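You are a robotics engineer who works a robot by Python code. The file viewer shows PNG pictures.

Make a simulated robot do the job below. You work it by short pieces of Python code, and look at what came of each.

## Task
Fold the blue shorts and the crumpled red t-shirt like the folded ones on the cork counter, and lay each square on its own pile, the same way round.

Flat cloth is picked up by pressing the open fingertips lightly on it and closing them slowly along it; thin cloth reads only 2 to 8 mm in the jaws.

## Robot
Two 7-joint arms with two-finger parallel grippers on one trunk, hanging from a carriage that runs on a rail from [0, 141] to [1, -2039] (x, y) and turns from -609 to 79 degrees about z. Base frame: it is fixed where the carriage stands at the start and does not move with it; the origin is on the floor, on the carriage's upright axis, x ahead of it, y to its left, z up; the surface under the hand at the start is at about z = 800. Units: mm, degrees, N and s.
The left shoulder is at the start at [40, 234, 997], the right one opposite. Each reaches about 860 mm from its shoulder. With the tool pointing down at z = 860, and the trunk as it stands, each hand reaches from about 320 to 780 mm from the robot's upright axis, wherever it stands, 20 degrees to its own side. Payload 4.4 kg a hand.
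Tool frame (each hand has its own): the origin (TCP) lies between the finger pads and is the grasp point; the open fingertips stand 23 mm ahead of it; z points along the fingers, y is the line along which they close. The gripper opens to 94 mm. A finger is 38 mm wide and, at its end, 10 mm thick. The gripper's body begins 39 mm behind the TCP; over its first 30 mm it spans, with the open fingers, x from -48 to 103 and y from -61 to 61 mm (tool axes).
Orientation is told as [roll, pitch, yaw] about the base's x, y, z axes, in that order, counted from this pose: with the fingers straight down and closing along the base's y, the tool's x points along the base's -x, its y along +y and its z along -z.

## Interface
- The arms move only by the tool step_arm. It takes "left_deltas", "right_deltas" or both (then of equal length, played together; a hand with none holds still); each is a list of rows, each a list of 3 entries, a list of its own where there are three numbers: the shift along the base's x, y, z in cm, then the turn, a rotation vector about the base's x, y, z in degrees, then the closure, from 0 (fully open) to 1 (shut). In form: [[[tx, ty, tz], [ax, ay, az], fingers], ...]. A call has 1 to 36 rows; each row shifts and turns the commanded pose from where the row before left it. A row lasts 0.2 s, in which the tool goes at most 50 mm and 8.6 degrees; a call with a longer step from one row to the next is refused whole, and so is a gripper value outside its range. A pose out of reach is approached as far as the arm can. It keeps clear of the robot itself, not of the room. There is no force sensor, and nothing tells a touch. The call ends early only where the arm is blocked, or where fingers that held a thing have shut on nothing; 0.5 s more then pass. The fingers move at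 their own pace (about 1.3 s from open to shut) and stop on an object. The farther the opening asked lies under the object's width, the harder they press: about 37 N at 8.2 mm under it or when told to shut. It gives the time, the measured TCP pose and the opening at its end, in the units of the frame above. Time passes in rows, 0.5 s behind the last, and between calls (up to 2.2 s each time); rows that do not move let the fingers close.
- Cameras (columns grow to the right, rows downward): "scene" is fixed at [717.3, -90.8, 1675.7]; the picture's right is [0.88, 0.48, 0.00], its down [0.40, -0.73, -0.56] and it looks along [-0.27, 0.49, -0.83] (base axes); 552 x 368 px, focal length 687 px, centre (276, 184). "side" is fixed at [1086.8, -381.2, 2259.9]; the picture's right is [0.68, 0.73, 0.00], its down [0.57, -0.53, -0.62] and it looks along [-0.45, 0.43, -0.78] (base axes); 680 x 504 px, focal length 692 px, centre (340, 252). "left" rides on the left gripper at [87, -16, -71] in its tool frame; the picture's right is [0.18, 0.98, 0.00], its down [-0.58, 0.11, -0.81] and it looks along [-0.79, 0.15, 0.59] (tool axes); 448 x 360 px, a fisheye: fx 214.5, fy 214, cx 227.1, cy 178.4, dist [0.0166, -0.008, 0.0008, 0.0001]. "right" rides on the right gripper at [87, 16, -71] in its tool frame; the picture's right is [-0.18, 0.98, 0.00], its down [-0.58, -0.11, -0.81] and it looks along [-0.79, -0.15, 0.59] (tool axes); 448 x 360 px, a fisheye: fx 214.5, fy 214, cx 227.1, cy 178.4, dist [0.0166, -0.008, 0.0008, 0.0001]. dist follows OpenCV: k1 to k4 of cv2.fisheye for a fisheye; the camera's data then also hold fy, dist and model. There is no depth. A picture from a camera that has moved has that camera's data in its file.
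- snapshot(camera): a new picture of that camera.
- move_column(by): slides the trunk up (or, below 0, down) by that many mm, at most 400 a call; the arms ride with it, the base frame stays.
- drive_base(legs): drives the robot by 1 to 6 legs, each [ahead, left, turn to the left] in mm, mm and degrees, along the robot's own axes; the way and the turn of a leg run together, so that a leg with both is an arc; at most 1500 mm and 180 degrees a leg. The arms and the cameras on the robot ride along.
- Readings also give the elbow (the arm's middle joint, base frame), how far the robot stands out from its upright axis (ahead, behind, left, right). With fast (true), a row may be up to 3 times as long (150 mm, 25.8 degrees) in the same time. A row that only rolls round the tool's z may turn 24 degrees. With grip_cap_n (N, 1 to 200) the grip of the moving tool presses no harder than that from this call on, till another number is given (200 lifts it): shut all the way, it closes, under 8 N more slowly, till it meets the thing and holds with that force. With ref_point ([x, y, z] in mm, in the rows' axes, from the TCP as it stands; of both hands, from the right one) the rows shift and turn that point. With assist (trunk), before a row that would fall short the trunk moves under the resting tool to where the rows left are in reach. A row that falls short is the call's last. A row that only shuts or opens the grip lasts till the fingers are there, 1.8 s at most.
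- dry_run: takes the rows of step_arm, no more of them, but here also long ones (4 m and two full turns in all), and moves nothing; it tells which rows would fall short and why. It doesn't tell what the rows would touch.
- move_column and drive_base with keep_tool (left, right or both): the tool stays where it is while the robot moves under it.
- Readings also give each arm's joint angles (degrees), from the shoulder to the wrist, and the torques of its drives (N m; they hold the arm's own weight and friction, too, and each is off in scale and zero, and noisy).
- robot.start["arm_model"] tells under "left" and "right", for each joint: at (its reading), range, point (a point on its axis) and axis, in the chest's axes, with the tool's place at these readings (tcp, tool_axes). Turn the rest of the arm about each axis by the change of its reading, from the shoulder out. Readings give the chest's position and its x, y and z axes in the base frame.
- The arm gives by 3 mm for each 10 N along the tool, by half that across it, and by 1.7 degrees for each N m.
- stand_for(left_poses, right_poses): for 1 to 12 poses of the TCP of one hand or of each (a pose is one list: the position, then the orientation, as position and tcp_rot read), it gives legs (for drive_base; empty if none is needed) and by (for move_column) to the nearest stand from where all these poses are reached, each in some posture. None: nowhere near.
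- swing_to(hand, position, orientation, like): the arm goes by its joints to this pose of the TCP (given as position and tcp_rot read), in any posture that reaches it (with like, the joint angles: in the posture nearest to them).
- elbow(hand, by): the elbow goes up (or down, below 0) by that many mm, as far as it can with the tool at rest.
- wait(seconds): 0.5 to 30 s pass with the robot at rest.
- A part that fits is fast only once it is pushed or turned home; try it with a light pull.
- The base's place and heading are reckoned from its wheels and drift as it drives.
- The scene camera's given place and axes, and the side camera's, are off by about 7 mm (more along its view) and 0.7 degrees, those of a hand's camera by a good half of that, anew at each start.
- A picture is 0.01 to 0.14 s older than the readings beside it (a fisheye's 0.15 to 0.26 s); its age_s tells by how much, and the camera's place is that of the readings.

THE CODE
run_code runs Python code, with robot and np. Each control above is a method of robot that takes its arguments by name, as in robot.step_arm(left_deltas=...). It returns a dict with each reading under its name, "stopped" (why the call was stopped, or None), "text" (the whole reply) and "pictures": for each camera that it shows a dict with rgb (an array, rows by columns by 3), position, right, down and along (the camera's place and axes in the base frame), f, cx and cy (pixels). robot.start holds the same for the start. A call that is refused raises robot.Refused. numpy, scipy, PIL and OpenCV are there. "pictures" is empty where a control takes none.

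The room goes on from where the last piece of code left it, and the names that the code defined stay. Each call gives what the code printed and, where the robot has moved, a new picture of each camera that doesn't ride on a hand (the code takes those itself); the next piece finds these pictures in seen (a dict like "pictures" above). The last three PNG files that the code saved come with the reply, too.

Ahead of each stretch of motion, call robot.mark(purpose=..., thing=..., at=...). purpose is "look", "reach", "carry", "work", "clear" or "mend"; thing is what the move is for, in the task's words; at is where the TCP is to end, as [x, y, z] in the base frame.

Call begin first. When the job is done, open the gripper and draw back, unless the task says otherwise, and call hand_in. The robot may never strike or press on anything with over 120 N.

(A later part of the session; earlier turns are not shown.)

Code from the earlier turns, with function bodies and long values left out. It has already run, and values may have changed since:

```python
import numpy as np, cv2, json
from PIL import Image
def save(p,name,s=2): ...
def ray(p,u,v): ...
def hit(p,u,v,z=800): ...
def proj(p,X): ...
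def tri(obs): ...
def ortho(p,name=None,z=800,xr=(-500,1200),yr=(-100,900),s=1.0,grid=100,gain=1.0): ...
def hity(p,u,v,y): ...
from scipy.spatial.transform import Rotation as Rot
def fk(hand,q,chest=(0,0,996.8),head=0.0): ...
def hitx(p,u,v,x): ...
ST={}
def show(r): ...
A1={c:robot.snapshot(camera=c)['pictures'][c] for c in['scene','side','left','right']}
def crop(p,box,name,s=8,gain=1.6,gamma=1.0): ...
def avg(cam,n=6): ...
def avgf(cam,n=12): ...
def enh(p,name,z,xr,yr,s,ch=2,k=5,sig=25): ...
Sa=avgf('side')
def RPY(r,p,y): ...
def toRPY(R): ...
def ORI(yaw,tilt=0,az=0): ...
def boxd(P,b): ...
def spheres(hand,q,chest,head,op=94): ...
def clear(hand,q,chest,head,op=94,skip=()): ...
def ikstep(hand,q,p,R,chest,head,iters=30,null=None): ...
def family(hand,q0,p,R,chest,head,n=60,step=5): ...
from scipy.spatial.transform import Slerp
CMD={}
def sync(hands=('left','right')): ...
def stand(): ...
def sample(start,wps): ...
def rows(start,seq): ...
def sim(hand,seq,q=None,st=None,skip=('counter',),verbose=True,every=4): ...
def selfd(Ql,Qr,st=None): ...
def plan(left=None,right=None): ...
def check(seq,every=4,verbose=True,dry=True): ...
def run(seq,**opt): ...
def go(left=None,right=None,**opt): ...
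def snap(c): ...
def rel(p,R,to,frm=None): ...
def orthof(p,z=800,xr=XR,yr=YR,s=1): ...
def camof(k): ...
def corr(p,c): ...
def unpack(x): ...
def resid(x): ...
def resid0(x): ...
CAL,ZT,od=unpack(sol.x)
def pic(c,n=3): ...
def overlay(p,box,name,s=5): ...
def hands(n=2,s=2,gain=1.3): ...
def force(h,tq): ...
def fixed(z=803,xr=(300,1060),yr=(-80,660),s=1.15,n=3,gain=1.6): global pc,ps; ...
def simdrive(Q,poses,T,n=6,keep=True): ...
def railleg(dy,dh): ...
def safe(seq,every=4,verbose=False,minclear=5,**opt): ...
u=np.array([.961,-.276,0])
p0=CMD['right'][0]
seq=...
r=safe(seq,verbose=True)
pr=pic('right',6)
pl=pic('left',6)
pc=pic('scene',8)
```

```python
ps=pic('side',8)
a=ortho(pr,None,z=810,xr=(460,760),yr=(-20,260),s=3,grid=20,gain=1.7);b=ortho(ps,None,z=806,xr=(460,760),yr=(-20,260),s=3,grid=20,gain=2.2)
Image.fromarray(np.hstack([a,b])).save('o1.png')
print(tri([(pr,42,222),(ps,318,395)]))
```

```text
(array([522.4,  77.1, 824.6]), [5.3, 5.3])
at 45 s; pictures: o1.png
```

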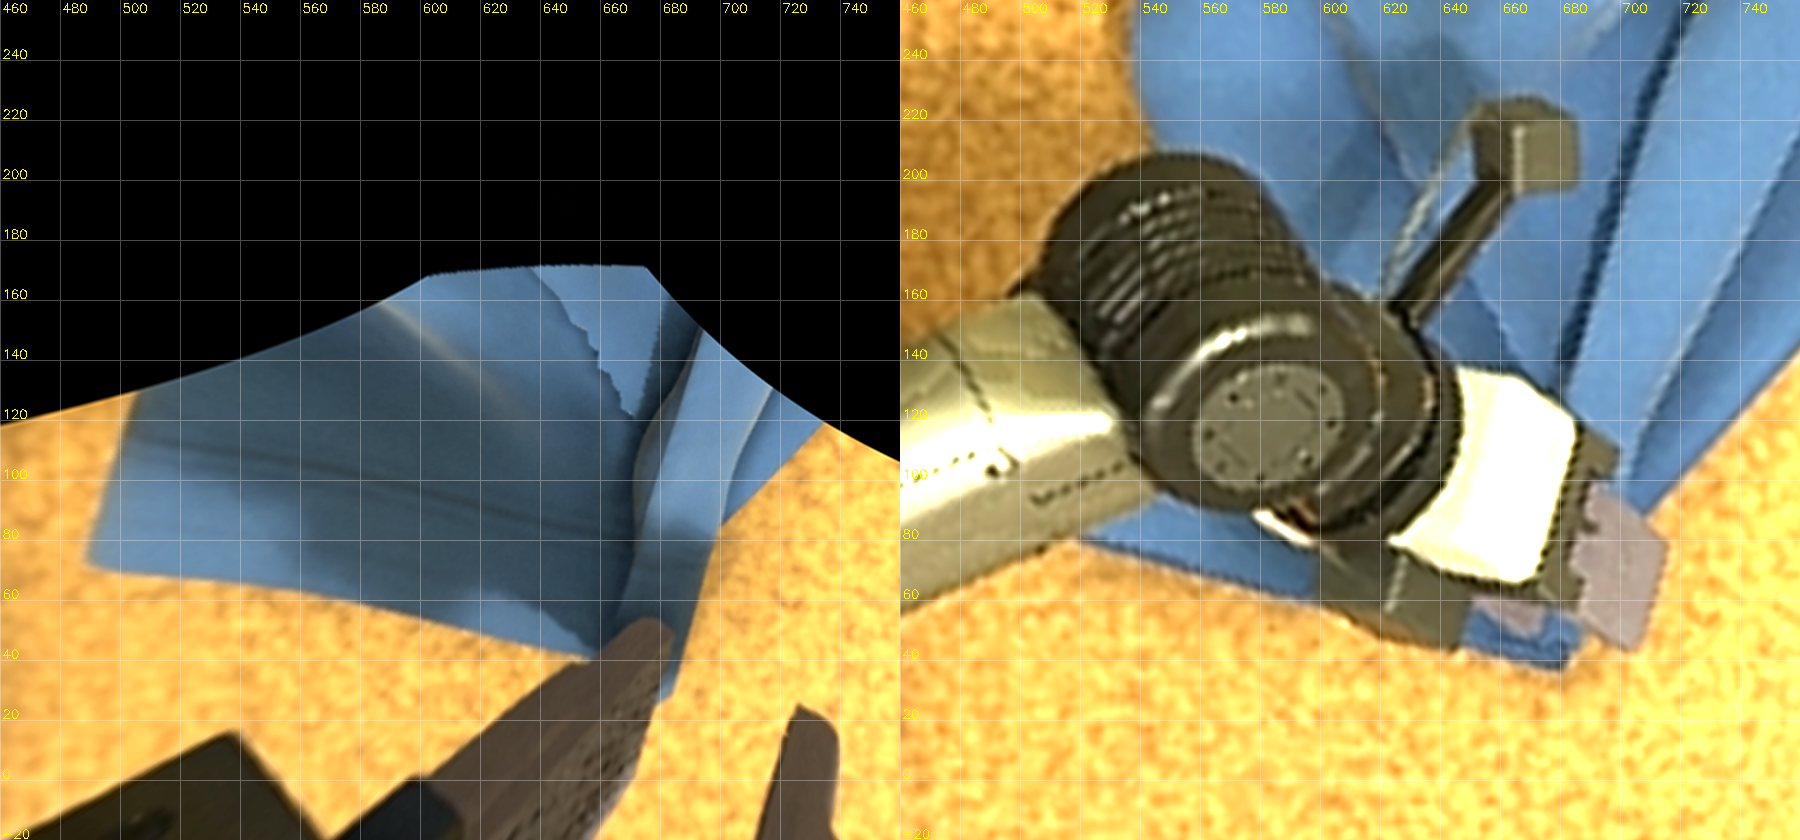

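```python
O=np.array([500,82,0.]);u=np.array([.970,-.242,0]);v=np.array([.242,.970,0]);ez=np.array([0,0,1.])
def tipTCP(tip,R,op,side):
    "TCP so that the middle of the end of the finger on tool side (+1/-1 along tool y) is at tip"
    return np.array(tip,float)-R@np.array([0,side*(op/2+4),23])
RL=ORI(-104,4,166);RR=ORI(-104,0)
print('tool y',RL[:,1].round(2))
gL=tipTCP(O+u*61+v*24+ez*805.5,RL,85,+1);gR=tipTCP(O+u*176+v*24+ez*809.5,RR,24,-1);print(gL,gR)
for T in [(np.array([0,0,1074.]),10),(np.array([0,-60,1074.]),18),(np.array([0,60,1074.]),5)]:
    pL,RLr=rel(gL+ez*70,RL,T);pR,RRr=rel(gR+ez*60,RR,T)
    seq=plan(left=[(6,(CMD['left'][0]+pL)/2+[0,0,30],Slerp([0,1],Rot.from_matrix([CMD['left'][1],RLr]))(.5).as_matrix(),70),(8,pL,RLr,85)],right=[(11,pR,RRr,24)])
    print(T,pL.round(),pR.round());Q=check(seq,every=14)
    a=sim('left',[[gL,RL,85]],Q['left'][-1],T);b=sim('right',[[gR,RR,24]],Q['right'][-1],T);selfd(a,b,T)
```

```text
tool y [ 0.97 -0.24  0.07]
[518.41241435 102.12810447 825.20029713] [692.05273162  58.81724967 832.5       ]
(array([   0.,    0., 1074.]), 10) [510.   1. 895.] [ 647. -115.  892.]
  left 5 [635. 200. 948.] [128. -22. 146.  91.  55.  52.  62.] el [ 351.  147. 1269.] err 24 2 [(14, 'shelfL', 'upper'), (78, 'pillar', 'sh')]
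  left 6 [616. 170. 946.] [128. -22. 146.  92.  56.  53.  59.] el [ 349.  147. 1273.] err 58 5 [(13, 'shelfL', 'upper'), (78, 'pillar', 'sh')]
  left 7 [597. 139. 940.] [129. -22. 146.  93.  57.  54.  56.] el [ 347.  148. 1275.] err 93 8 [(12, 'shelfL', 'upper'), (78, 'pillar', 'sh')]
  left 8 [577. 108. 932.] [129. -22. 146.  94.  59.  55.  52.] el [ 346.  148. 1276.] err 128 11 [(12, 'shelfL', 'upper'), (78, 'pillar', 'sh')]
  left 9 [559.  78. 923.] [129. -22. 146.  95.  61.  55.  48.] el [ 346.  148. 1276.] err 162 14 [(12, 'shelfL', 'upper'), (78, 'pillar', 'sh')]
  left 10 [542.  51. 914.] [129. -22. 146.  96.  62.  55.  45.] el [ 346.  148. 1276.] err 193 16 [(12, 'shelfL', 'upper'), (78, 'pillar', 'sh')]
  left 11 [527.  28. 905.] [129. -22. 146.  97.  64.  55.  41.] el [ 347.  148. 1275.] err 219 18 [(12, 'shelfL', 'upper'), (78, 'pillar', 'sh')]
  left 12 [517.  11. 899.] [129. -22. 146.  98.  65.  55.  37.] el [ 348.  148. 1274.] err 238 20 [(12, 'shelfL', 'upper'), (78, 'pillar', 'sh')]
  left 13 [510.   1. 895.] [129. -22. 146.  98.  65.  56.  33.] el [ 348.  147. 1273.] err 249 21 [(13, 'shelfL', 'upper'), (78, 'pillar', 'sh')]
left worst ((12, 'shelfL', 'upper'), 7)
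  right 13 [ 647. -115.  892.] [  94.    4. -107.   43.  -75.   82.  -29.] el [ 335. -202. 1092.] err 0 0 [(162, 'cab', 'sh'), (194, 'bluepile', 'sh')]
right worst ((162, 'cab', 'sh'), 0)
arm-arm (104, 1, 'fore', 'wrist')
left_deltas 14 max step 46.0 5.8
right_deltas 14 max step 21.0 2.8
left hand would fall short: row 5, 6, 7, 8, 9, 10, 11, 12, 13, 14 (row 5: joint 2, 6 at its end (1 is at the shoulder); short by 21.0 mm and 3.0 degrees; the last pose is in reach with the trunk moved by 100.0 mm; with assist the robot looks for a place from which the rows are in reach)
  left 0 [518. 102. 825.] [120. -22. 146.  96.  70.  49.  30.] el [ 335.  168. 1225.] err 253 19 [(72, 'shelfL', 'sh'), (106, 'pillar', 'wrist')]
left worst ((72, 'shelfL', 'sh'), 0)
  right 0 [692.  59. 832.] [  89.    3. -108.   40.  -76.   78.  -30.] el [ 448. -150. 1058.] err 0 0 [(143, 'cab', 'sh'), (176, 'redpile', 'elbow')]
right worst ((143, 'cab', 'sh'), 0)
arm-arm (203, 0, 'sh', 'sh')
(array([   0.,  -60., 1074.]), 18) [520. -19. 895.] [ 640. -153.  892.]
  left 5 [640. 190. 948.] [127. -22. 146.  89.  54.  53.  59.] el [ 353.  146. 1265.] err 27 2 [(14, 'shelfL', 'upper'), (78, 'pillar', 'sh')]
  left 6 [622. 159. 946.] [128. -22. 146.  89.  55.  54.  56.] el [ 351.  147. 1268.] err 60 5 [(14, 'shelfL', 'upper'), (78, 'pillar', 'sh')]
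  left 7 [603. 126. 940.] [128. -22. 146.  90.  57.  55.  53.] el [ 351.  147. 1270.] err 96 8 [(13, 'shelfL', 'upper'), (78, 'pillar', 'sh')]
  left 8 [584.  93. 932.] [128. -22. 146.  90.  58.  56.  50.] el [ 351.  147. 1270.] err 131 11 [(13, 'shelfL', 'upper'), (78, 'pillar', 'sh')]
  left 9 [566.  62. 923.] [128. -22. 146.  91.  60.  56.  46.] el [ 351.  147. 1269.] err 166 13 [(14, 'shelfL', 'upper'), (78, 'pillar', 'sh')]
  left 10 [550.  33. 914.] [127. -22. 146.  92.  61.  57.  42.] el [ 352.  146. 1267.] err 197 16 [(14, 'shelfL', 'upper'), (78, 'pillar', 'sh')]
  left 11 [536.   9. 905.] [127. -22. 146.  92.  62.  57.  38.] el [ 353.  146. 1265.] err 223 18 [(14, 'shelfL', 'upper'), (78, 'pillar', 'sh')]
  left 12 [526.  -9. 899.] [127. -22. 146.  92.  63.  57.  34.] el [ 354.  146. 1263.] err 242 19 [(15, 'shelfL', 'upper'), (78, 'pillar', 'sh')]
  left 13 [520. -19. 895.] [126. -22. 146.  92.  63.  58.  30.] el [ 355.  145. 1262.] err 253 20 [(15, 'shelfL', 'upper'), (78, 'pillar', 'sh')]
left worst ((12, 'shelfL', 'upper'), 2)
  right 13 [ 640. -153.  892.] [  95.    9. -108.   46.  -75.   81.  -23.] el [ 325. -231. 1096.] err 0 0 [(162, 'cab', 'sh'), (194, 'bluepile', 'sh')]
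right worst ((162, 'cab', 'sh'), 0)
arm-arm (106, 1, 'fore', 'wrist')
left_deltas 14 max step 47.2 6.5
right_deltas 14 max step 25.6 3.4
left hand would fall short: row 5, 6, 7, 8, 9, 10, 11, 12, 13, 14 (row 5: joint 2, 6 at its end (1 is at the shoulder); short by 21.0 mm and 3.0 degrees; the last pose is in reach with the trunk moved by 100.0 mm; with assist the robot looks for a place from which the rows are in reach)
  left 0 [518. 102. 825.] [118. -22. 146.  90.  66.  51.  29.] el [ 314.  154. 1214.] err 255 19 [(84, 'pillar', 'wrist'), (121, 'shelfL', 'sh')]
left worst ((84, 'pillar', 'wrist'), 0)
  right 0 [692.  59. 832.] [  90.    8. -109.   44.  -76.   77.  -24.] el [ 474. -175. 1062.] err 0 0 [(150, 'cab', 'sh'), (196, 'redpile', 'body')]
right worst ((150, 'cab', 'sh'), 0)
arm-arm (203, 0, 'sh', 'sh')
(array([   0.,   60., 1074.]), 5) [499. -10. 895.] [ 645. -113.  892.]
  left 2 [701. 307. 944.] [ 95. -22.  92.  79.  92.  84.  65.] el [ 414.  142. 1101.] err 19 2 [(32, 'shelfL', 'sh'), (78, 'pillar', 'sh')]
  left 3 [675. 267. 946.] [ 98. -22.  97.  81.  89.  84.  61.] el [ 413.  142. 1117.] err 65 5 [(32, 'shelfL', 'sh'), (78, 'pillar', 'sh')]
  left 4 [651. 228. 947.] [116. -22. 127.  86.  69.  66.  60.] el [ 384.  145. 1215.] err 56 6 [(28, 'shelfL', 'upper'), (78, 'pillar', 'sh')]
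  left 5 [629. 195. 948.] [128. -22. 146.  91.  55.  52.  64.] el [ 350.  147. 1271.] err 33 3 [(13, 'shelfL', 'upper'), (78, 'pillar', 'sh')]
  left 6 [610. 164. 946.] [129. -22. 146.  92.  56.  53.  62.] el [ 347.  148. 1275.] err 68 6 [(12, 'shelfL', 'upper'), (78, 'pillar', 'sh')]
  left 7 [589. 132. 940.] [129. -22. 146.  94.  57.  54.  59.] el [ 345.  148. 1278.] err 104 9 [(12, 'shelfL', 'upper'), (78, 'pillar', 'sh')]
  left 8 [569. 100. 932.] [130. -22. 146.  95.  59.  54.  56.] el [ 344.  149. 1280.] err 141 12 [(11, 'shelfL', 'upper'), (78, 'pillar', 'sh')]
  left 9 [549.  69. 923.] [130. -22. 146.  97.  61.  55.  52.] el [ 343.  149. 1281.] err 176 15 [(11, 'shelfL', 'upper'), (78, 'pillar', 'sh')]
  left 10 [532.  41. 914.] [130. -22. 146.  98.  63.  55.  48.] el [ 343.  149. 1281.] err 208 17 [(11, 'shelfL', 'upper'), (78, 'pillar', 'sh')]
  left 11 [517.  18. 905.] [130. -22. 146.  99.  65.  55.  44.] el [ 344.  149. 1280.] err 235 20 [(11, 'shelfL', 'upper'), (78, 'pillar', 'sh')]
  left 12 [505.   0. 899.] [130. -22. 146. 100.  66.  55.  41.] el [ 344.  149. 1280.] err 255 21 [(11, 'shelfL', 'upper'), (78, 'pillar', 'sh')]
  left 13 [499. -10. 895.] [130. -22. 146. 100.  67.  55.  37.] el [ 344.  149. 1279.] err 266 22 [(11, 'shelfL', 'upper'), (78, 'pillar', 'sh')]
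left worst ((11, 'shelfL', 'upper'), 8)
  right 13 [ 645. -113.  892.] [  94.    5. -107.   44.  -75.   82.  -33.] el [ 334. -205. 1093.] err 0 0 [(162, 'cab', 'sh'), (193, 'redpile', 'body')]
right worst ((162, 'cab', 'sh'), 0)
arm-arm (103, 1, 'fore', 'wrist')
left_deltas 14 max step 47.5 5.4
right_deltas 14 max step 20.9 2.5
left hand would fall short: row 6, 7, 8, 9, 10, 11, 12, 13, 14 (row 6: joint 2, 3 at its end (1 is at the shoulder); short by 28.0 mm and 4.0 degrees; the last pose is in reach with the trunk moved by 100.0 mm; with assist the robot looks for a place from which the rows are in reach)
  left 0 [518. 102. 825.] [121. -22. 146.  98.  72.  49.  34.] el [ 346.  198. 1231.] err 271 21 [(40, 'shelfL', 'upper'), (116, 'pillar', 'wrist')]
left worst ((40, 'shelfL', 'upper'), 0)
  right 0 [692.  59. 832.] [  89.    4. -108.   42.  -77.   77.  -34.] el [ 434. -131. 1059.] err 0 0 [(142, 'cab', 'sh'), (168, 'redpile', 'elbow')]
right worst ((142, 'cab', 'sh'), 0)
arm-arm (203, 0, 'sh', 'sh')
at 45 s; pictures: scene, side
```

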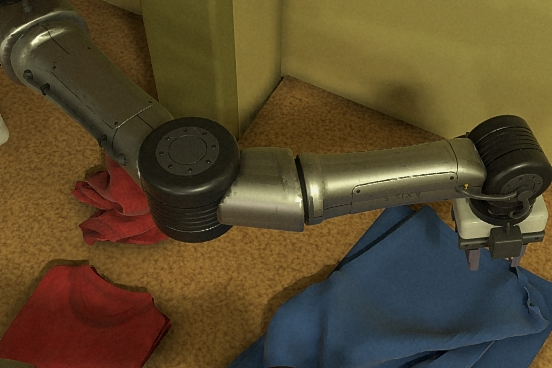

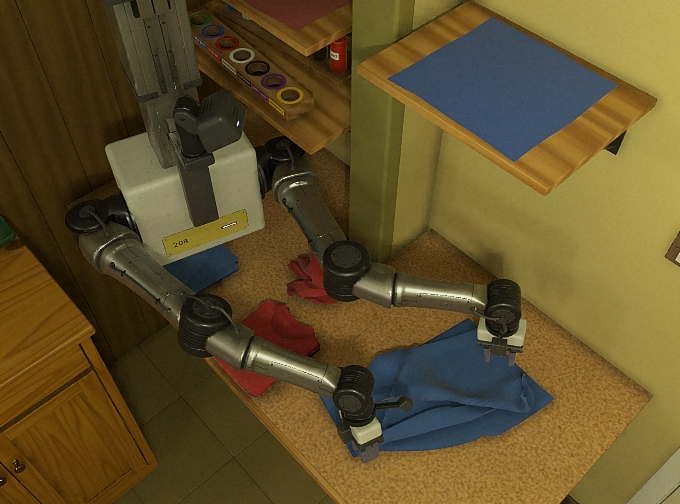

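```python
T=(np.array([0,-200,1074.]),35)
for q0 in ([105,10,-110,70,-70,70,-100],[105,10,-110,70,-70,70,100]):
    F=family('left',q0,gL+ez*75,RL,*T)
    print(len(F))
    for q in F[::4]: print(q.round(),fk('left',q,*T)[0][3].round(),clear('left',q,*T,85,skip=('counter',))[:2])
F=family('right',ST['right_joint angles'],gR,RR,*T)
for q in F[::4]: print('R',q.round(),fk('right',q,*T)[0][3].round(),clear('right',q,*T,85,skip=('counter',))[:2])
```

```text
0
36
[  64.   -6.  -44.   68. -139.  114.   91.] [213. 161. 931.] [(24, 'redpile', 'elbow'), (89, 'bluepile', 'elbow')]
[  69.   -1.  -55.   68. -126.  108.   97.] [210. 190. 957.] [(47, 'redpile', 'elbow'), (101, 'bluepile', 'elbow')]
[  75.    2.  -66.   68. -114.  101.  101.] [207. 212. 990.] [(77, 'redpile', 'elbow'), (122, 'bluepile', 'elbow')]
[  82.    4.  -79.   68. -102.   93.  103.] [ 206.  226. 1028.] [(106, 'shelfL', 'elbow'), (107, 'redpile', 'body')]
[ 89.   5. -91.  68. -91.  85. 104.] [ 206.  231. 1069.] [(78, 'shelfL', 'elbow'), (107, 'redpile', 'body')]
[  96.    4. -103.   68.  -80.   77.  104.] [ 207.  226. 1109.] [(68, 'shelfL', 'elbow'), (107, 'redpile', 'body')]
[ 103.    2. -115.   68.  -68.   69.  101.] [ 210.  211. 1147.] [(69, 'shelfL', 'elbow'), (107, 'redpile', 'body')]
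[ 109.   -2. -127.   68.  -56.   62.   97.] [ 214.  189. 1179.] [(75, 'shelfL', 'elbow'), (107, 'redpile', 'body')]
[ 114.   -6. -137.   68.  -43.   56.   91.] [ 219.  162. 1204.] [(98, 'shelfL', 'elbow'), (107, 'redpile', 'body')]
R [  67.    2.  -21.   38. -160.  103.  -30.] [ 460. -167.  952.] [(101, 'redpile', 'elbow'), (167, 'cab', 'sh')]
R [  68.    6.  -34.   38. -146.  101.  -25.] [ 472. -181.  961.] [(116, 'redpile', 'elbow'), (167, 'cab', 'sh')]
R [  71.    9.  -47.   38. -133.   97.  -22.] [ 483. -192.  974.] [(135, 'redpile', 'elbow'), (167, 'cab', 'sh')]
R [  75.   11.  -61.   38. -120.   94.  -19.] [ 492. -200.  990.] [(155, 'redpile', 'elbow'), (167, 'cab', 'sh')]
R [  79.   13.  -75.   38. -107.   89.  -17.] [ 499. -204. 1009.] [(167, 'cab', 'sh'), (174, 'redpile', 'elbow')]
R [ 83.  14. -89.  38. -94.  84. -16.] [ 502. -205. 1029.] [(167, 'cab', 'sh'), (193, 'redpile', 'elbow')]
R [  87.   13. -103.   38.  -81.   80.  -16.] [ 503. -203. 1048.] [(167, 'cab', 'sh'), (196, 'redpile', 'body')]
R [  91.   12. -116.   38.  -68.   75.  -18.] [ 501. -196. 1067.] [(167, 'cab', 'sh'), (196, 'redpile', 'body')]
R [  95.   10. -130.   38.  -55.   71.  -20.] [ 496. -187. 1084.] [(167, 'cab', 'sh'), (196, 'redpile', 'body')]
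R [  97.    7. -143.   38.  -41.   67.  -23.] [ 488. -175. 1098.] [(167, 'cab', 'sh'), (196, 'redpile', 'body')]
at 45 s; pictures: none, as the robot has not moved
```

```python
def chain(hand,q,items,n=10,show_=True):
    "items: (pos,R,stand); follows them in turn"
    q=np.array(q,float);prev=items[0];q,e,er=ikstep(hand,q,np.array(prev[0],float),prev[1],*prev[2],100);out=[q]
    if show_: print('  start',q.round(),round(e),round(er))
    for it in items[1:]:
        sl=Slerp([0,1],Rot.from_matrix([prev[1],it[1]]));we=0;wc=(999,)
        for t in np.linspace(0,1,n+1)[1:]:
            st=(prev[2][0]*(1-t)+it[2][0]*t,prev[2][1]*(1-t)+it[2][1]*t)
            q,e,er=ikstep(hand,q,np.array(prev[0])*(1-t)+np.array(it[0])*t,sl(t).as_matrix(),*st);we=max(we,e,er);wc=min(wc,clear(hand,q,*st,30,('counter',))[0])
        if show_: print('  ',np.round(it[0]),q.round(),'el',fk(hand,q,*it[2])[0][3].round(),'err',round(we),wc)
        prev=it;out.append(q)
    return out
def STD(y,h,z=1074): return (np.array([0,y,float(z)]),h)
Ta=STD(-200,35);Tb=STD(-357,35);Tp=STD(-400,75)
for name,q0,yw in[('normal76',[100,3,-110,68,-73,73,-78],76),('flip-104',[100,3,-110,68,107,-73,-78],-104),('flip76',[100,3,-110,68,107,-73,102],76)]:
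    print(name)
    chain('left',q0,[(gL,ORI(yw),Ta),(gL+[0,-157,0],ORI(yw),Tb),([510,-120,880],ORI(0,40,-90),Tb),([510,-60,806],ORI(0,70,-90),Tb),([510,-30,1180],ORI(0,30,-90),Tb),([510,-200,900],ORI(0,50,-90),Tb),([510,-40,1070],ORI(0,0),Tb),([500,210,840],ORI(0,60,90),Ta),([500,-50,806],ORI(0,70,-90),Tb),([500,-50,1150],ORI(0,40,-90),Tb),([-190,230,1150],ORI(0,30,-90),Tp),([-190,5,840],ORI(0,70,-90),Tp)])
print('right')
chain('right',[87,13,-103,38,-81,80,-16],[(gR,RR,Ta),(gR+[0,-157,50],RR,Tb),([690,-120,880],ORI(-180,40,-90),Tb),([690,-60,806],ORI(-180,70,-90),Tb),([690,-30,1180],ORI(-180,30,-90),Tb),([690,-200,900],ORI(-180,50,-90),Tb),([690,-40,1070],ORI(-180,0),Tb),([680,210,840],ORI(-180,60,90),Ta),([745,-50,806],ORI(-180,70,-90),Tb),([745,-50,1150],ORI(-180,40,-90),Tb),([55,230,1150],ORI(-180,30,-90),Tp),([55,5,840],ORI(-180,70,-90),Tp)]);
```

```text
normal76
  start [  94.   -0. -114.   62.  -75.   71.  -80.] 0 0
   [518. -55. 825.] [  94.   -0. -114.   62.  -75.   71.  -80.] el [ 223.   46. 1085.] err 0 (44, 'redpile', 'body')
   [ 510 -120  880] [ 104.  -18. -124.   66.  -90.   90. -134.] el [ 260.  -64. 1141.] err 0 (54, 'redpile', 'body')
   [510 -60 806] [  87.  -22. -133.   54. -117.  104. -134.] el [ 267.  -81. 1037.] err 0 (80, 'redpile', 'cam')
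   [ 510  -30 1180] [ 119.   -6.  -99.   50.  -89.  109. -165.] el [ 205.  -16. 1250.] err 0 (79, 'redpile', 'cam')
   [ 510 -200  900] [  90.  -22. -104.   61. -117.  114. -135.] el [ 271.  -91. 1069.] err 17 (147, 'cab', 'sh')
   [ 510  -40 1070] [  97.    1.  -73.   59.  -93.  109. -157.] el [ 214.   54. 1129.] err 0 (147, 'cab', 'sh')
   [500 210 840] [  60.    7.  -35.   47.  -86.  105. -172.] el [160. 230. 911.] err 33 (33, 'redpile', 'elbow')
   [500 -50 806] [  80.  -14. -116.   59. -139.  113. -140.] el [251. -39. 997.] err 24 (13, 'redpile', 'cam')
   [ 500  -50 1150] [ 116.   -6.  -96.   61. -100.  114. -158.] el [ 211.   -7. 1233.] err 0 (71, 'redpile', 'cam')
   [-190  230 1150] [ 139.   51. -125.  114.  -99.   75. -172.] el [-435.  -56. 1257.] err 60 (-86, 'wall2', 'elbow')
   [-190    5  840] [ 101.   32. -146.  144. -164.  114. -121.] el [-309.   62. 1108.] err 61 (-140, 'wall2', 'elbow')
flip-104
  start [  94.   -1. -114.   62.  105.  -71.  -80.] 0 0
   [518. -55. 825.] [  94.   -1. -114.   62.  105.  -71.  -80.] el [ 223.   46. 1085.] err 0 (44, 'redpile', 'body')
   [ 510 -120  880] [ 107.  -21. -129.   66.   96.  -85.   45.] el [ 260.  -79. 1156.] err 0 (47, 'redpile', 'body')
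   [510 -60 806] [  87.  -22. -133.   54.   62. -104.   46.] el [ 267.  -80. 1035.] err 0 (80, 'redpile', 'cam')
   [ 510  -30 1180] [ 119.   -6.  -98.   50.   90. -110.   15.] el [ 206.  -15. 1249.] err 0 (79, 'redpile', 'cam')
   [ 510 -200  900] [  90.  -22. -104.   61.   63. -114.   45.] el [ 271.  -91. 1069.] err 17 (147, 'cab', 'sh')
   [ 510  -40 1070] [  97.    1.  -73.   59.   87. -109.   23.] el [ 214.   54. 1130.] err 0 (147, 'cab', 'sh')
   [500 210 840] [  73.   -0.  -53.   14.  106. -105.  -19.] el [212. 201. 985.] err 3 (68, 'redpile', 'elbow')
   [500 -50 806] [  84.  -16. -124.   59.   52. -109.   44.] el [ 259.  -49. 1020.] err 0 (13, 'redpile', 'cam')
   [ 500  -50 1150] [ 116.   -6.  -96.   61.   80. -114.   22.] el [ 211.   -7. 1233.] err 0 (71, 'redpile', 'cam')
   [-190  230 1150] [115.  56. -89. 100.  82. -93. -33.] el [-445.  -20. 1175.] err 0 (-93, 'wall2', 'elbow')
   [-190    5  840] [  83.   57. -139.  144.  -22. -107.   31.] el [-455.  -15. 1023.] err 55 (-159, 'wall2', 'elbow')
flip76
  start [  94.   -1. -114.   62.  105.  -71.  100.] 0 0
   [518. -55. 825.] [  94.   -1. -114.   62.  105.  -71.  100.] el [ 223.   46. 1085.] err 0 (44, 'redpile', 'body')
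   [ 510 -120  880] [ 104.  -19. -124.   66.   90.  -90.   46.] el [ 260.  -64. 1141.] err 0 (54, 'redpile', 'body')
   [510 -60 806] [  86.  -21. -131.   54.   60. -105.   45.] el [ 266.  -77. 1032.] err 0 (80, 'redpile', 'cam')
   [ 510  -30 1180] [ 118.   -6.  -96.   50.   88. -111.   15.] el [ 207.  -14. 1246.] err 0 (79, 'redpile', 'cam')
   [ 510 -200  900] [  90.  -22. -104.   61.   63. -114.   45.] el [ 271.  -91. 1069.] err 17 (147, 'cab', 'sh')
   [ 510  -40 1070] [  97.    1.  -73.   59.   87. -109.   23.] el [ 214.   54. 1130.] err 0 (147, 'cab', 'sh')
   [500 210 840] [  73.   -0.  -53.   14.  106. -105.  -19.] el [212. 201. 985.] err 3 (68, 'redpile', 'elbow')
   [500 -50 806] [  84.  -16. -124.   59.   52. -109.   44.] el [ 259.  -49. 1020.] err 0 (13, 'redpile', 'cam')
   [ 500  -50 1150] [ 116.   -6.  -96.   61.   80. -114.   22.] el [ 211.   -7. 1233.] err 0 (71, 'redpile', 'cam')
   [-190  230 1150] [115.  56. -89. 100.  82. -93. -33.] el [-445.  -20. 1175.] err 0 (-93, 'wall2', 'elbow')
   [-190    5  840] [  83.   57. -139.  144.  -22. -107.   31.] el [-455.  -15. 1023.] err 55 (-159, 'wall2', 'elbow')
right
  start [  87.   13. -103.   38.  -81.   80.  -16.] 0 0
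   [692. -98. 882.] [  91.   14. -102.   41.  -80.   83.  -15.] el [ 507. -366. 1077.] err 0 (167, 'cab', 'sh')
   [ 690 -120  880] [ 85.  38. -93.  71. -72.  46.  60.] el [ 542. -513. 1046.] err 0 (167, 'cab', 'sh')
   [690 -60 806] [ 60.  28. -66.  57. -53.  32.  20.] el [ 504. -476.  915.] err 0 (167, 'cab', 'sh')
   [ 690  -30 1180] [111.   3. -94.  13. -62.  86.  49.] el [ 449. -314. 1205.] err 7 (167, 'cab', 'sh')
   [ 690 -200  900] [ 84.  52. -92.  84. -64.  39.  51.] el [ 533. -608. 1046.] err 0 (167, 'cab', 'sh')
   [ 690  -40 1070] [ 106.   -3. -125.   11.  -52.   97.   48.] el [ 437. -278. 1158.] err 22 (167, 'cab', 'sh')
   [680 210 840] [  85.  -17. -144.   10.  -74.  113.   50.] el [ 378.  -63. 1017.] err 158 (114, 'redpile', 'bodyb')
   [745 -50 806] [ 66.  16. -60.  27. -48.  47.   4.] el [ 492. -395.  938.] err 141 (128, 'redpile', 'bodyb')
   [ 745  -50 1150] [106.   8. -90.  13. -59.  78.  42.] el [ 475. -337. 1179.] err 10 (167, 'cab', 'sh')
   [  55  230 1150] [ 121.   -4. -105.   60.  -77.   71.  139.] el [ 268.  -97. 1261.] err 0 (72, 'shelfL', 'body')
   [ 55   5 840] [  69.   15.  -94.  127. -164.   97.  172.] el [ 389. -106.  938.] err 21 (42, 'bluepile', 'body')
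at 45 s; pictures: none, as the robot has not moved
```

```python
Ta=STD(-200,35)
RL=ORI(76,4,166);gL=tipTCP(O+u*61+v*24+ez*805.5,RL,85,-1);print(gL)
robot.mark(purpose='mend',thing='the blue shorts',at=gL.round().tolist())
r=show(robot.drive_base(legs=[railleg(-336,0)]));sync()
pL,RLr=rel(gL+ez*80,RL,Ta);pR,RRr=rel(gR+ez*65,RR,Ta)
r=safe(plan(right=[(9,pR,RRr,24)]))
qT,e,er=ikstep('left',[100,3,-110,68,107,-73,102],gL+ez*80,RL,*Ta);print(qT.round(),e,er,pL,toRPY(RLr))
q0=np.array(ST['left_joint angles'])
for t in np.linspace(0,1,9):
    q=q0+(qT-q0)*t;print(fk('left',q,*stand())[1].round(),fk('left',q,*stand())[0][3].round(),clear('left',q,*stand())[:2])
```

```text
[518.41241435 102.12810447 825.20029713]
t 47.5 stopped None
left [760.2  65.  940. ] [  9.2  -4.3 -60.2] open 38.4 q [93. -9. 91. 62. 92. 82. 82.] elbow [456.0, -113.0, 1094.0]
right [ 692.9 -280.4  869.4] [  20.    -0.2 -105.8] open 29.6 q [  91.  -16. -111.   32.  -87.   67.  -39.] elbow [348.0, -404.0, 1070.0]
base [1.6, -199.0, -15.9] chest [-0.2, -199.9, 1074.0]
right worst ((140, 'cab', 'sh'), 0)
arm-arm (134, 0, 'fore', 'wrist')
every row is in reach
t 49.9 stopped None
left [760.3  64.9 940.2] [  9.3  -4.3 -60.2] open 38.4 q [93. -9. 91. 62. 92. 82. 82.] elbow [456.0, -113.0, 1094.0]
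right [ 636.9 -574.7  897.6] [  -0.3    0.2 -154.9] open 23.6 q [  94.   14. -107.   41.  -75.   83.  -16.] elbow [312.0, -599.0, 1092.0]
base [1.5, -199.4, -15.8] chest [-0.1, -200.1, 1074.0]
right off cmd [ 0.1 -0.4  0.1] torq [24.96, -0.75, 4.53, -2.75, -0.01, -0.09, 0.03]
[ 101.    3. -110.   68.  107.  -73.  102.] 2.8971267145247778e-05 2.467172327383019e-06 [ 561.03014525 -412.15820813  905.20029713] [-4.          0.         25.04988198]
[760.  66. 941.] [ 456. -113. 1094.] [(172, 'counter', 'body'), (182, 'bluepile', 'sh')]
[ 800.  147. 1138.] [ 457. -106. 1114.] [(182, 'bluepile', 'sh'), (196, 'redpile', 'upper')]
[ 775.  124. 1367.] [ 455. -104. 1131.] [(182, 'bluepile', 'sh'), (198, 'cab', 'sh')]
[ 698.  -13. 1544.] [ 452. -106. 1143.] [(43, 'scenecam', 'fing'), (182, 'bluepile', 'sh')]
[ 602. -224. 1599.] [ 449. -109. 1150.] [(61, 'scenecam', 'fing'), (182, 'bluepile', 'sh')]
[ 527. -429. 1509.] [ 448. -113. 1151.] [(182, 'bluepile', 'sh'), (198, 'cab', 'sh')]
[ 500. -549. 1310.] [ 449. -113. 1147.] [(182, 'bluepile', 'sh'), (198, 'cab', 'sh')]
[ 519. -539. 1082.] [ 452. -108. 1140.] [(182, 'bluepile', 'sh'), (198, 'cab', 'sh')]
[ 561. -412.  905.] [ 456.  -98. 1133.] [(182, 'bluepile', 'sh'), (198, 'cab', 'sh')]
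at 50 s; pictures: scene, side
```

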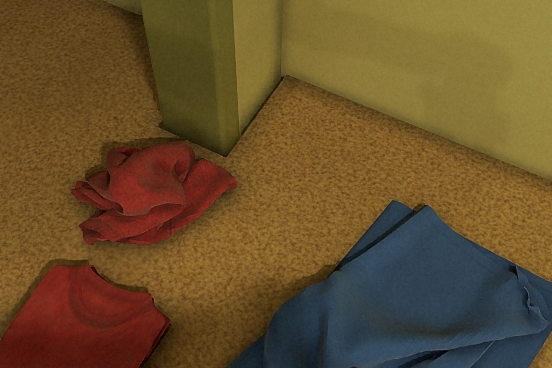

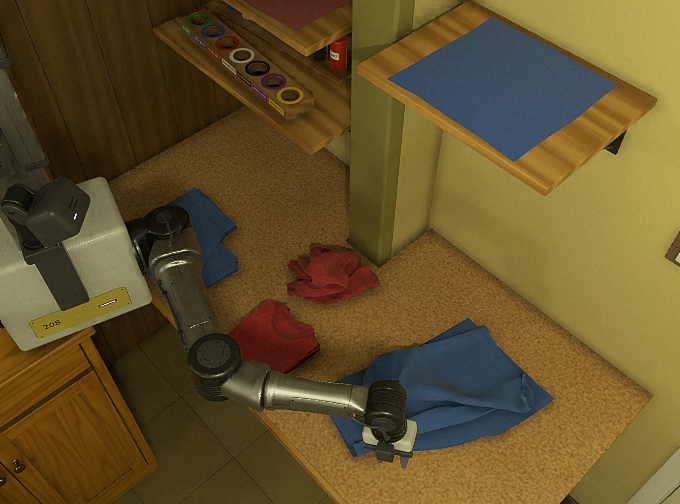

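```python
try:
    r=show(robot.swing_to(hand='left',position=pL.tolist(),orientation=toRPY(RLr).tolist(),like=qT.tolist()));print(r['text'][-300:])
except robot.Refused as e: print('refused',e)
fixed(z=806,xr=(420,980),yr=(-60,580),s=1.4,n=6);crop(ps,(290,260,620,490),'c1.png',s=4.5,gain=1.9)
```

```text
t 53.2 stopped stopped (left hand): the arm was blocked; the commanded pose is now the measured one
left [ 762.   133.8 1109.9] [143.4  66.1  33.7] open 38.4 q [58.  4. 20. 68. 69. 59. 76.] elbow [431.0, -44.0, 901.0]
right [ 637.1 -574.2  897.5] [  -0.2    0.2 -154.8] open 23.6 q [  94.   14. -107.   41.  -75.   83.  -16.] elbow [312.0, -599.0, 1092.0]
base [1.5, -199.4, -15.8] chest [-0.1, -199.9, 1074.0]
399.0]
robot x, y, heading: [1.5, -199.4, -15.8]
stands out: [820.0, 90.0, 560.0, 380.0]
chest position: [-0.1, -199.9, 1074.0]
chest axes: [[0.9615, -0.2746, 0.0], [0.2746, 0.9615, 0.0002], [-0.0001, -0.0002, 1.0]]
stopped (left hand): the arm was blocked; the commanded pose is now the measured one
at 53 s; pictures: scene, side, o1.png, c1.png
```

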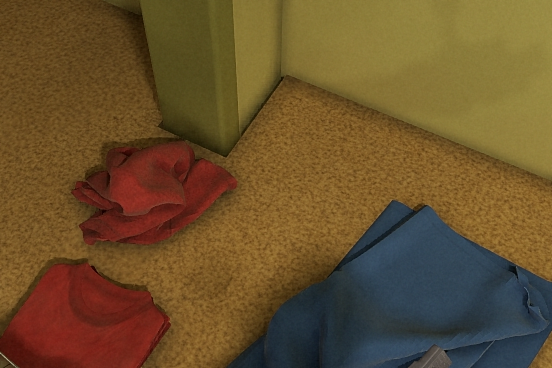

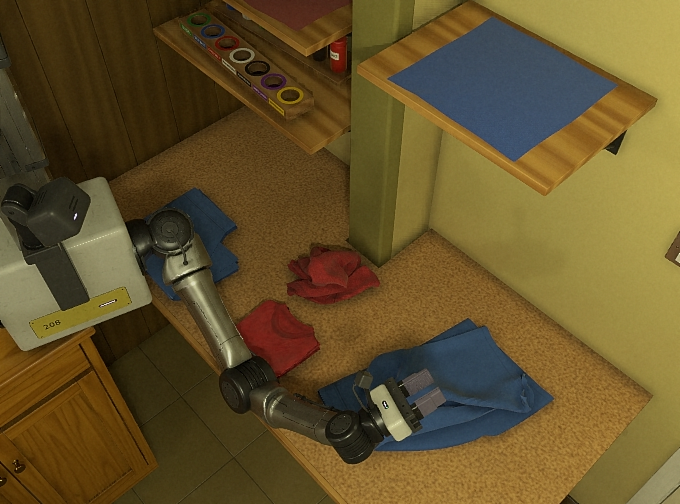

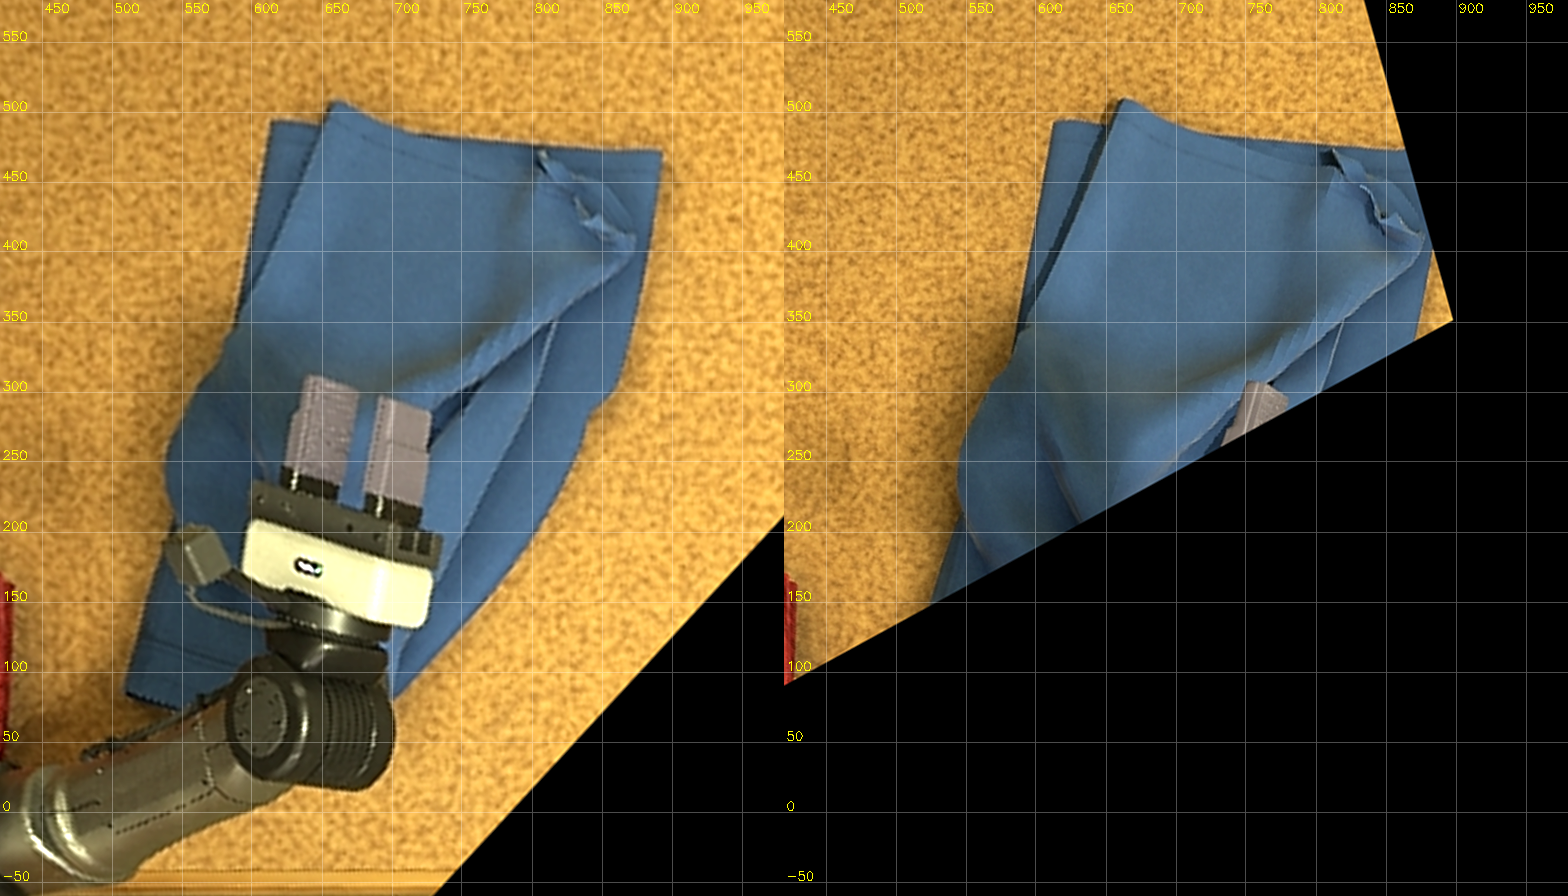

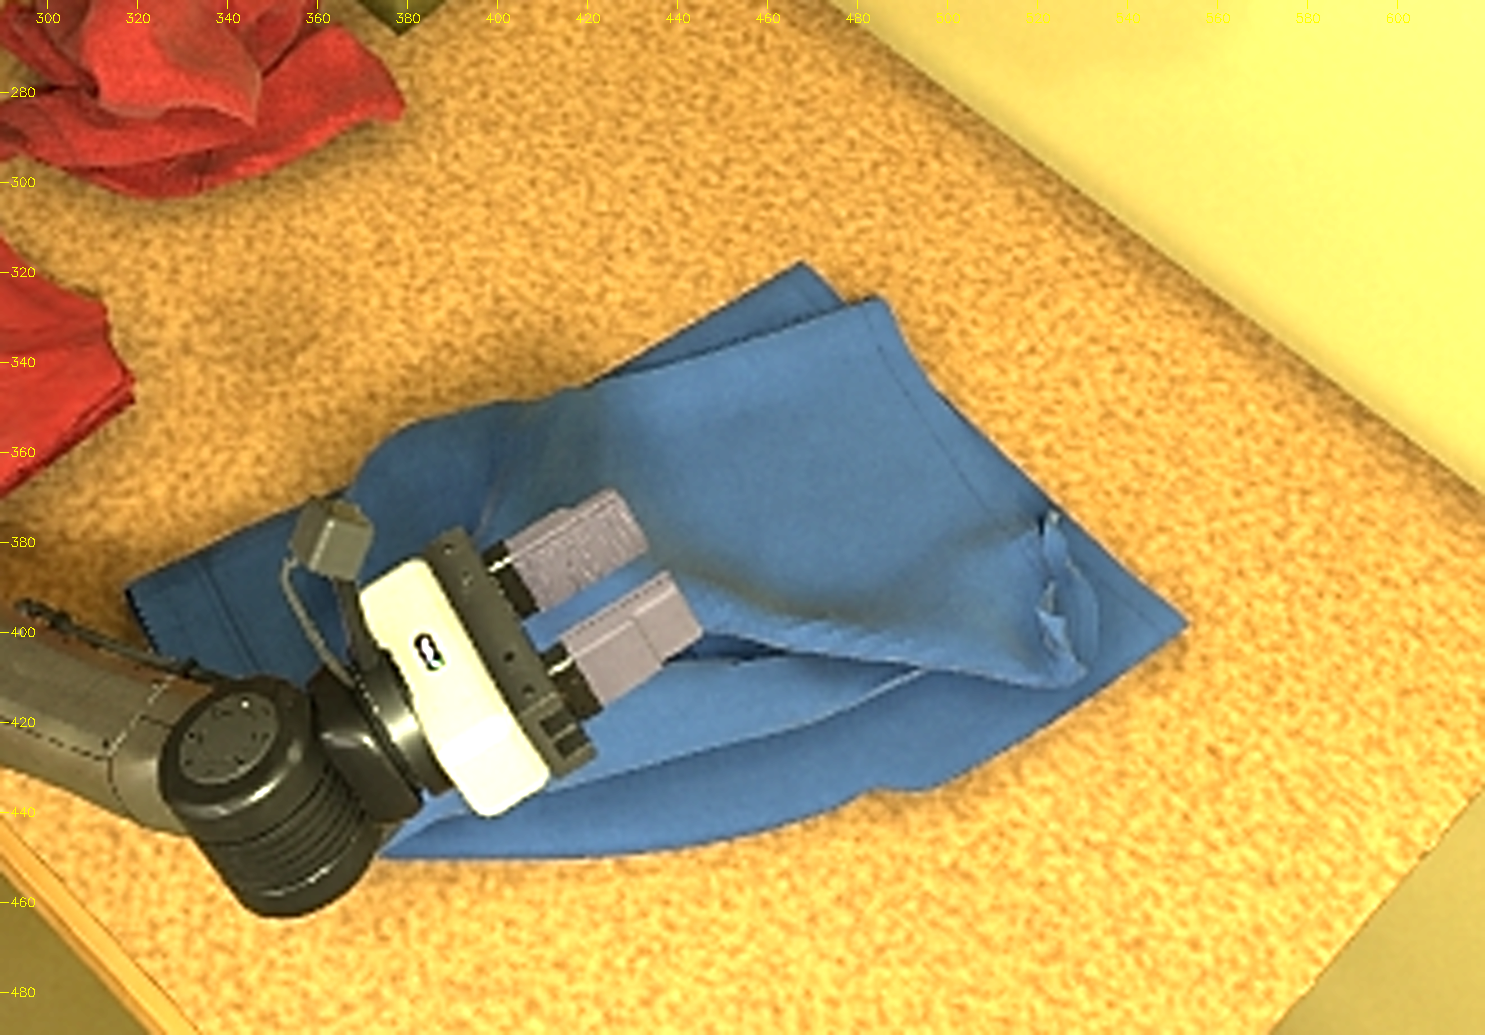

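```python
print(ST['left_joint torques'],clear('left',ST['left_joint angles'],*stand())[:3])
ref=corr(A1['scene'],CAL['scene'])
d=np.abs(pc['rgb']-ref['rgb']).sum(-1)
Image.fromarray(np.hstack([crop(ref,(0,240,190,368),None,s=4),crop(pc,(0,240,190,368),None,s=4)])).save('c2.png')
robot.mark(purpose='mend',thing='the blue shorts',at=[561,-412,1065])
r=show(robot.move_column(by=160))
print(clear('left',ST['left_joint angles'],*stand())[:3])
ps=pic('side',6)
Image.fromarray(np.hstack([crop(Sa,(195,285,335,405),None,s=6),crop(ps,(195,285,335,405),None,s=6)])).save('c3.png')
```

```text
[21.81, 2.32, -2.84, 7.07, -0.76, -0.52, 0.03] [(2, 'redpile', 'elbow'), (38, 'counter', 'elbow'), (163, 'bluepile', 'upper')]
t 55.7 stopped None
left [ 762.1  133.7 1268.5] [143.3  66.2  33.6] open 38.4 q [58.  4. 20. 68. 69. 59. 76.] elbow [431.0, -44.0, 1060.0]
right [ 637.  -574.1 1056.8] [  -0.2    0.2 -154.8] open 23.6 q [  94.   14. -107.   41.  -75.   83.  -16.] elbow [313.0, -598.0, 1252.0]
base [1.5, -199.4, -15.8] chest [-0.2, -200.1, 1233.2]
[(161, 'redpile', 'elbow'), (197, 'counter', 'elbow'), (252, 'shelfL', 'sh')]
at 56 s; pictures: scene, side, c2.png, c3.png
```

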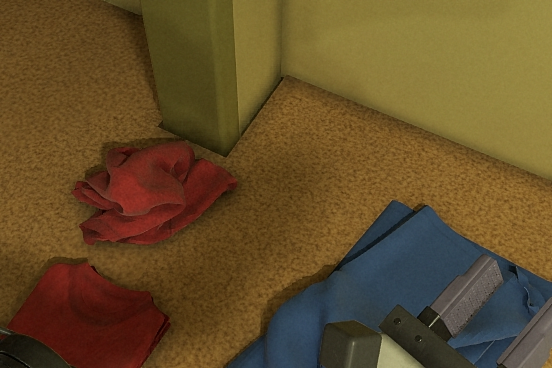

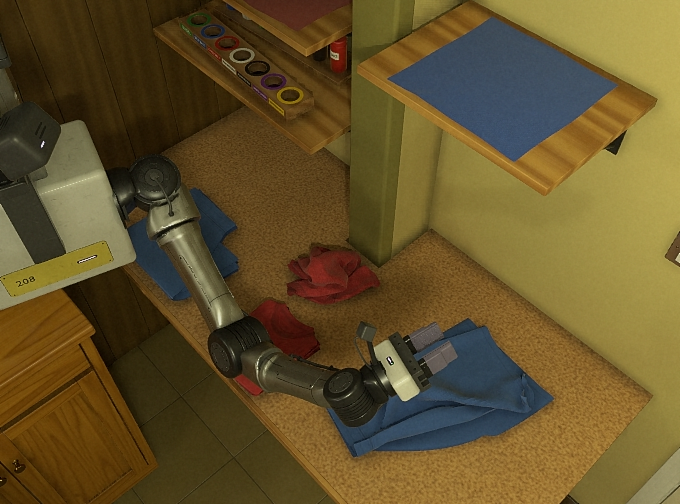

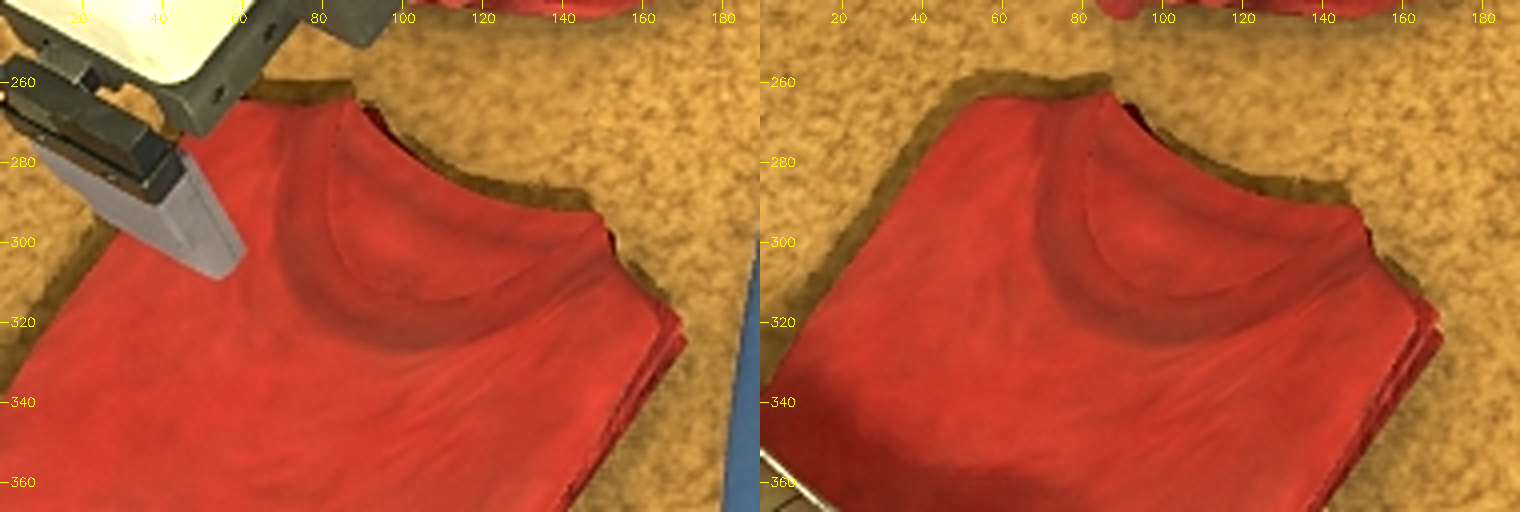

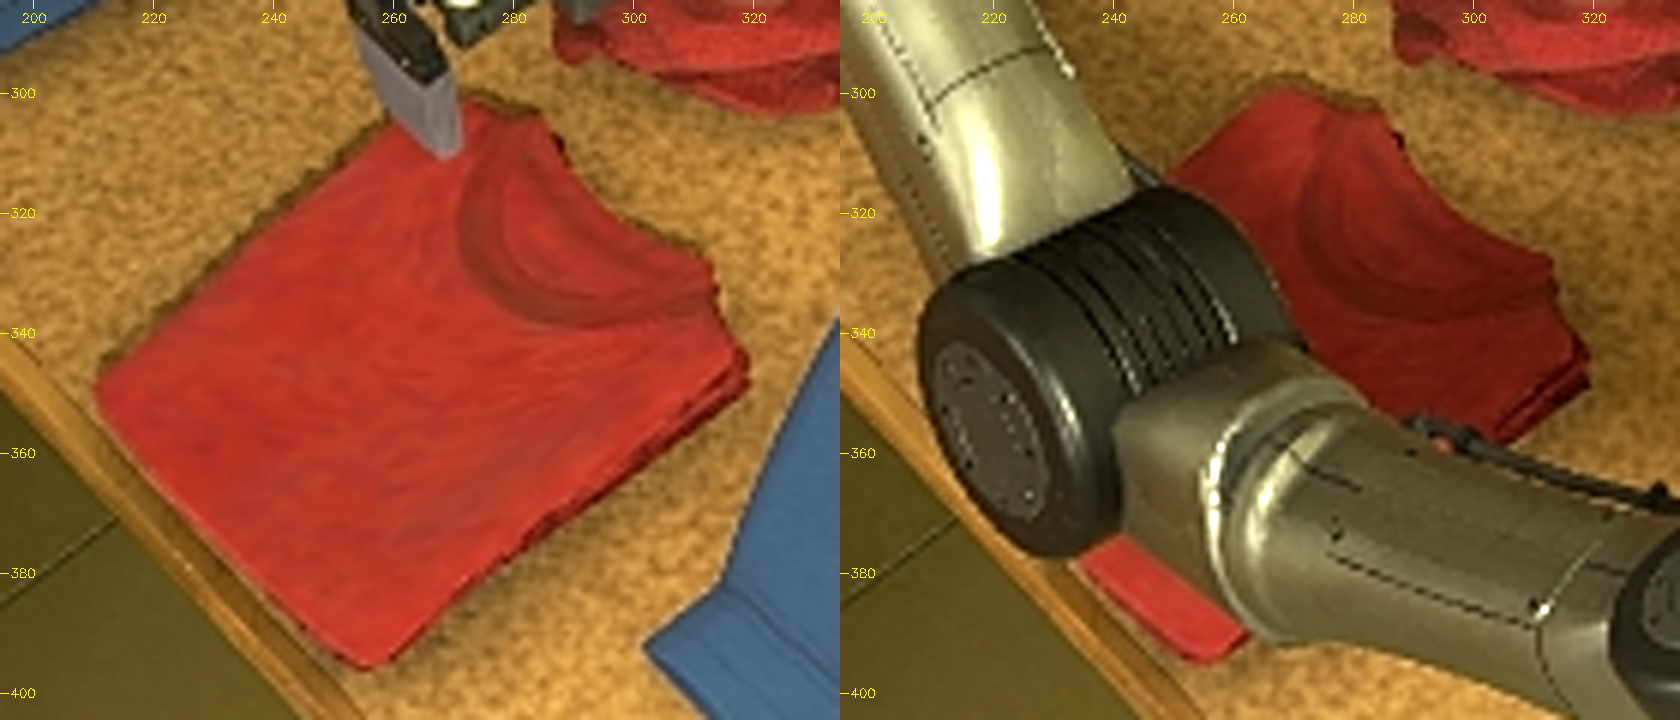

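```python
dz=stand()[0][2]-1074
q0=np.array(ST['left_joint angles'])
for t in np.linspace(0,1,7):
    q=q0+(qT-q0)*t;qd=q.copy();qd[0]=min(q[0],40)
    print(fk('left',q,*stand())[1].round(),fk('left',q,*stand())[0][3].round(),clear('left',q,*stand())[:1],'dipped',clear('left',qd,*stand())[:1],selfd([q],[np.array(ST['right_joint angles'])])[0])
try:
    r=show(robot.swing_to(hand='left',position=(pL+ez*dz).tolist(),orientation=toRPY(RLr).tolist(),like=qT.tolist()))
except robot.Refused as e: print('refused',e)
fixed(z=806,xr=(420,980),yr=(-60,580),s=1.4,n=6);crop(ps,(290,260,620,490),'c1.png',s=4.5,gain=1.9)
```

```text
arm-arm (203, 0, 'sh', 'sh')
[ 762.  134. 1269.] [ 431.  -44. 1060.] [(161, 'redpile', 'elbow')] dipped [(69, 'redpile', 'elbow')] 203
arm-arm (203, 0, 'sh', 'sh')
[ 791.  -64. 1417.] [ 447.  -62. 1104.] [(187, 'scenecam', 'cam')] dipped [(75, 'redpile', 'elbow')] 203
arm-arm (203, 0, 'sh', 'sh')
[ 738. -285. 1481.] [ 457.  -77. 1146.] [(156, 'scenecam', 'fing')] dipped [(69, 'redpile', 'elbow')] 203
arm-arm (114, 0, 'body', 'wrist')
[ 644. -466. 1436.] [ 461.  -89. 1186.] [(252, 'shelfL', 'sh')] dipped [(61, 'redpile', 'elbow')] 114
arm-arm (11, 0, 'fing', 'fore')
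[ 567. -552. 1306.] [ 461.  -97. 1222.] [(252, 'shelfL', 'sh')] dipped [(50, 'redpile', 'elbow')] 11
arm-arm (9, 0, 'body', 'fore')
[ 541. -527. 1158.] [ 460. -100. 1258.] [(252, 'shelfL', 'sh')] dipped [(40, 'redpile', 'elbow')] 9
arm-arm (29, 0, 'body', 'body')
[ 561. -412. 1064.] [ 456.  -98. 1292.] [(252, 'shelfL', 'sh')] dipped [(32, 'redpile', 'elbow')] 29
t 60.0 stopped None
left [ 560.8 -412.4 1064.1] [-3.9 -0.1 24.8] open 38.4 q [  99.    4. -107.   68.  103.  -75.  103.] elbow [459.0, -95.0, 1282.0]
right [ 637.  -574.5 1057.8] [  -0.2    0.2 -154.8] open 23.6 q [  94.   14. -108.   41.  -74.   82.  -16.] elbow [312.0, -598.0, 1254.0]
base [1.5, -199.4, -15.8] chest [-0.2, -200.2, 1234.1]
at 60 s; pictures: scene, side, o1.png, c1.png
```

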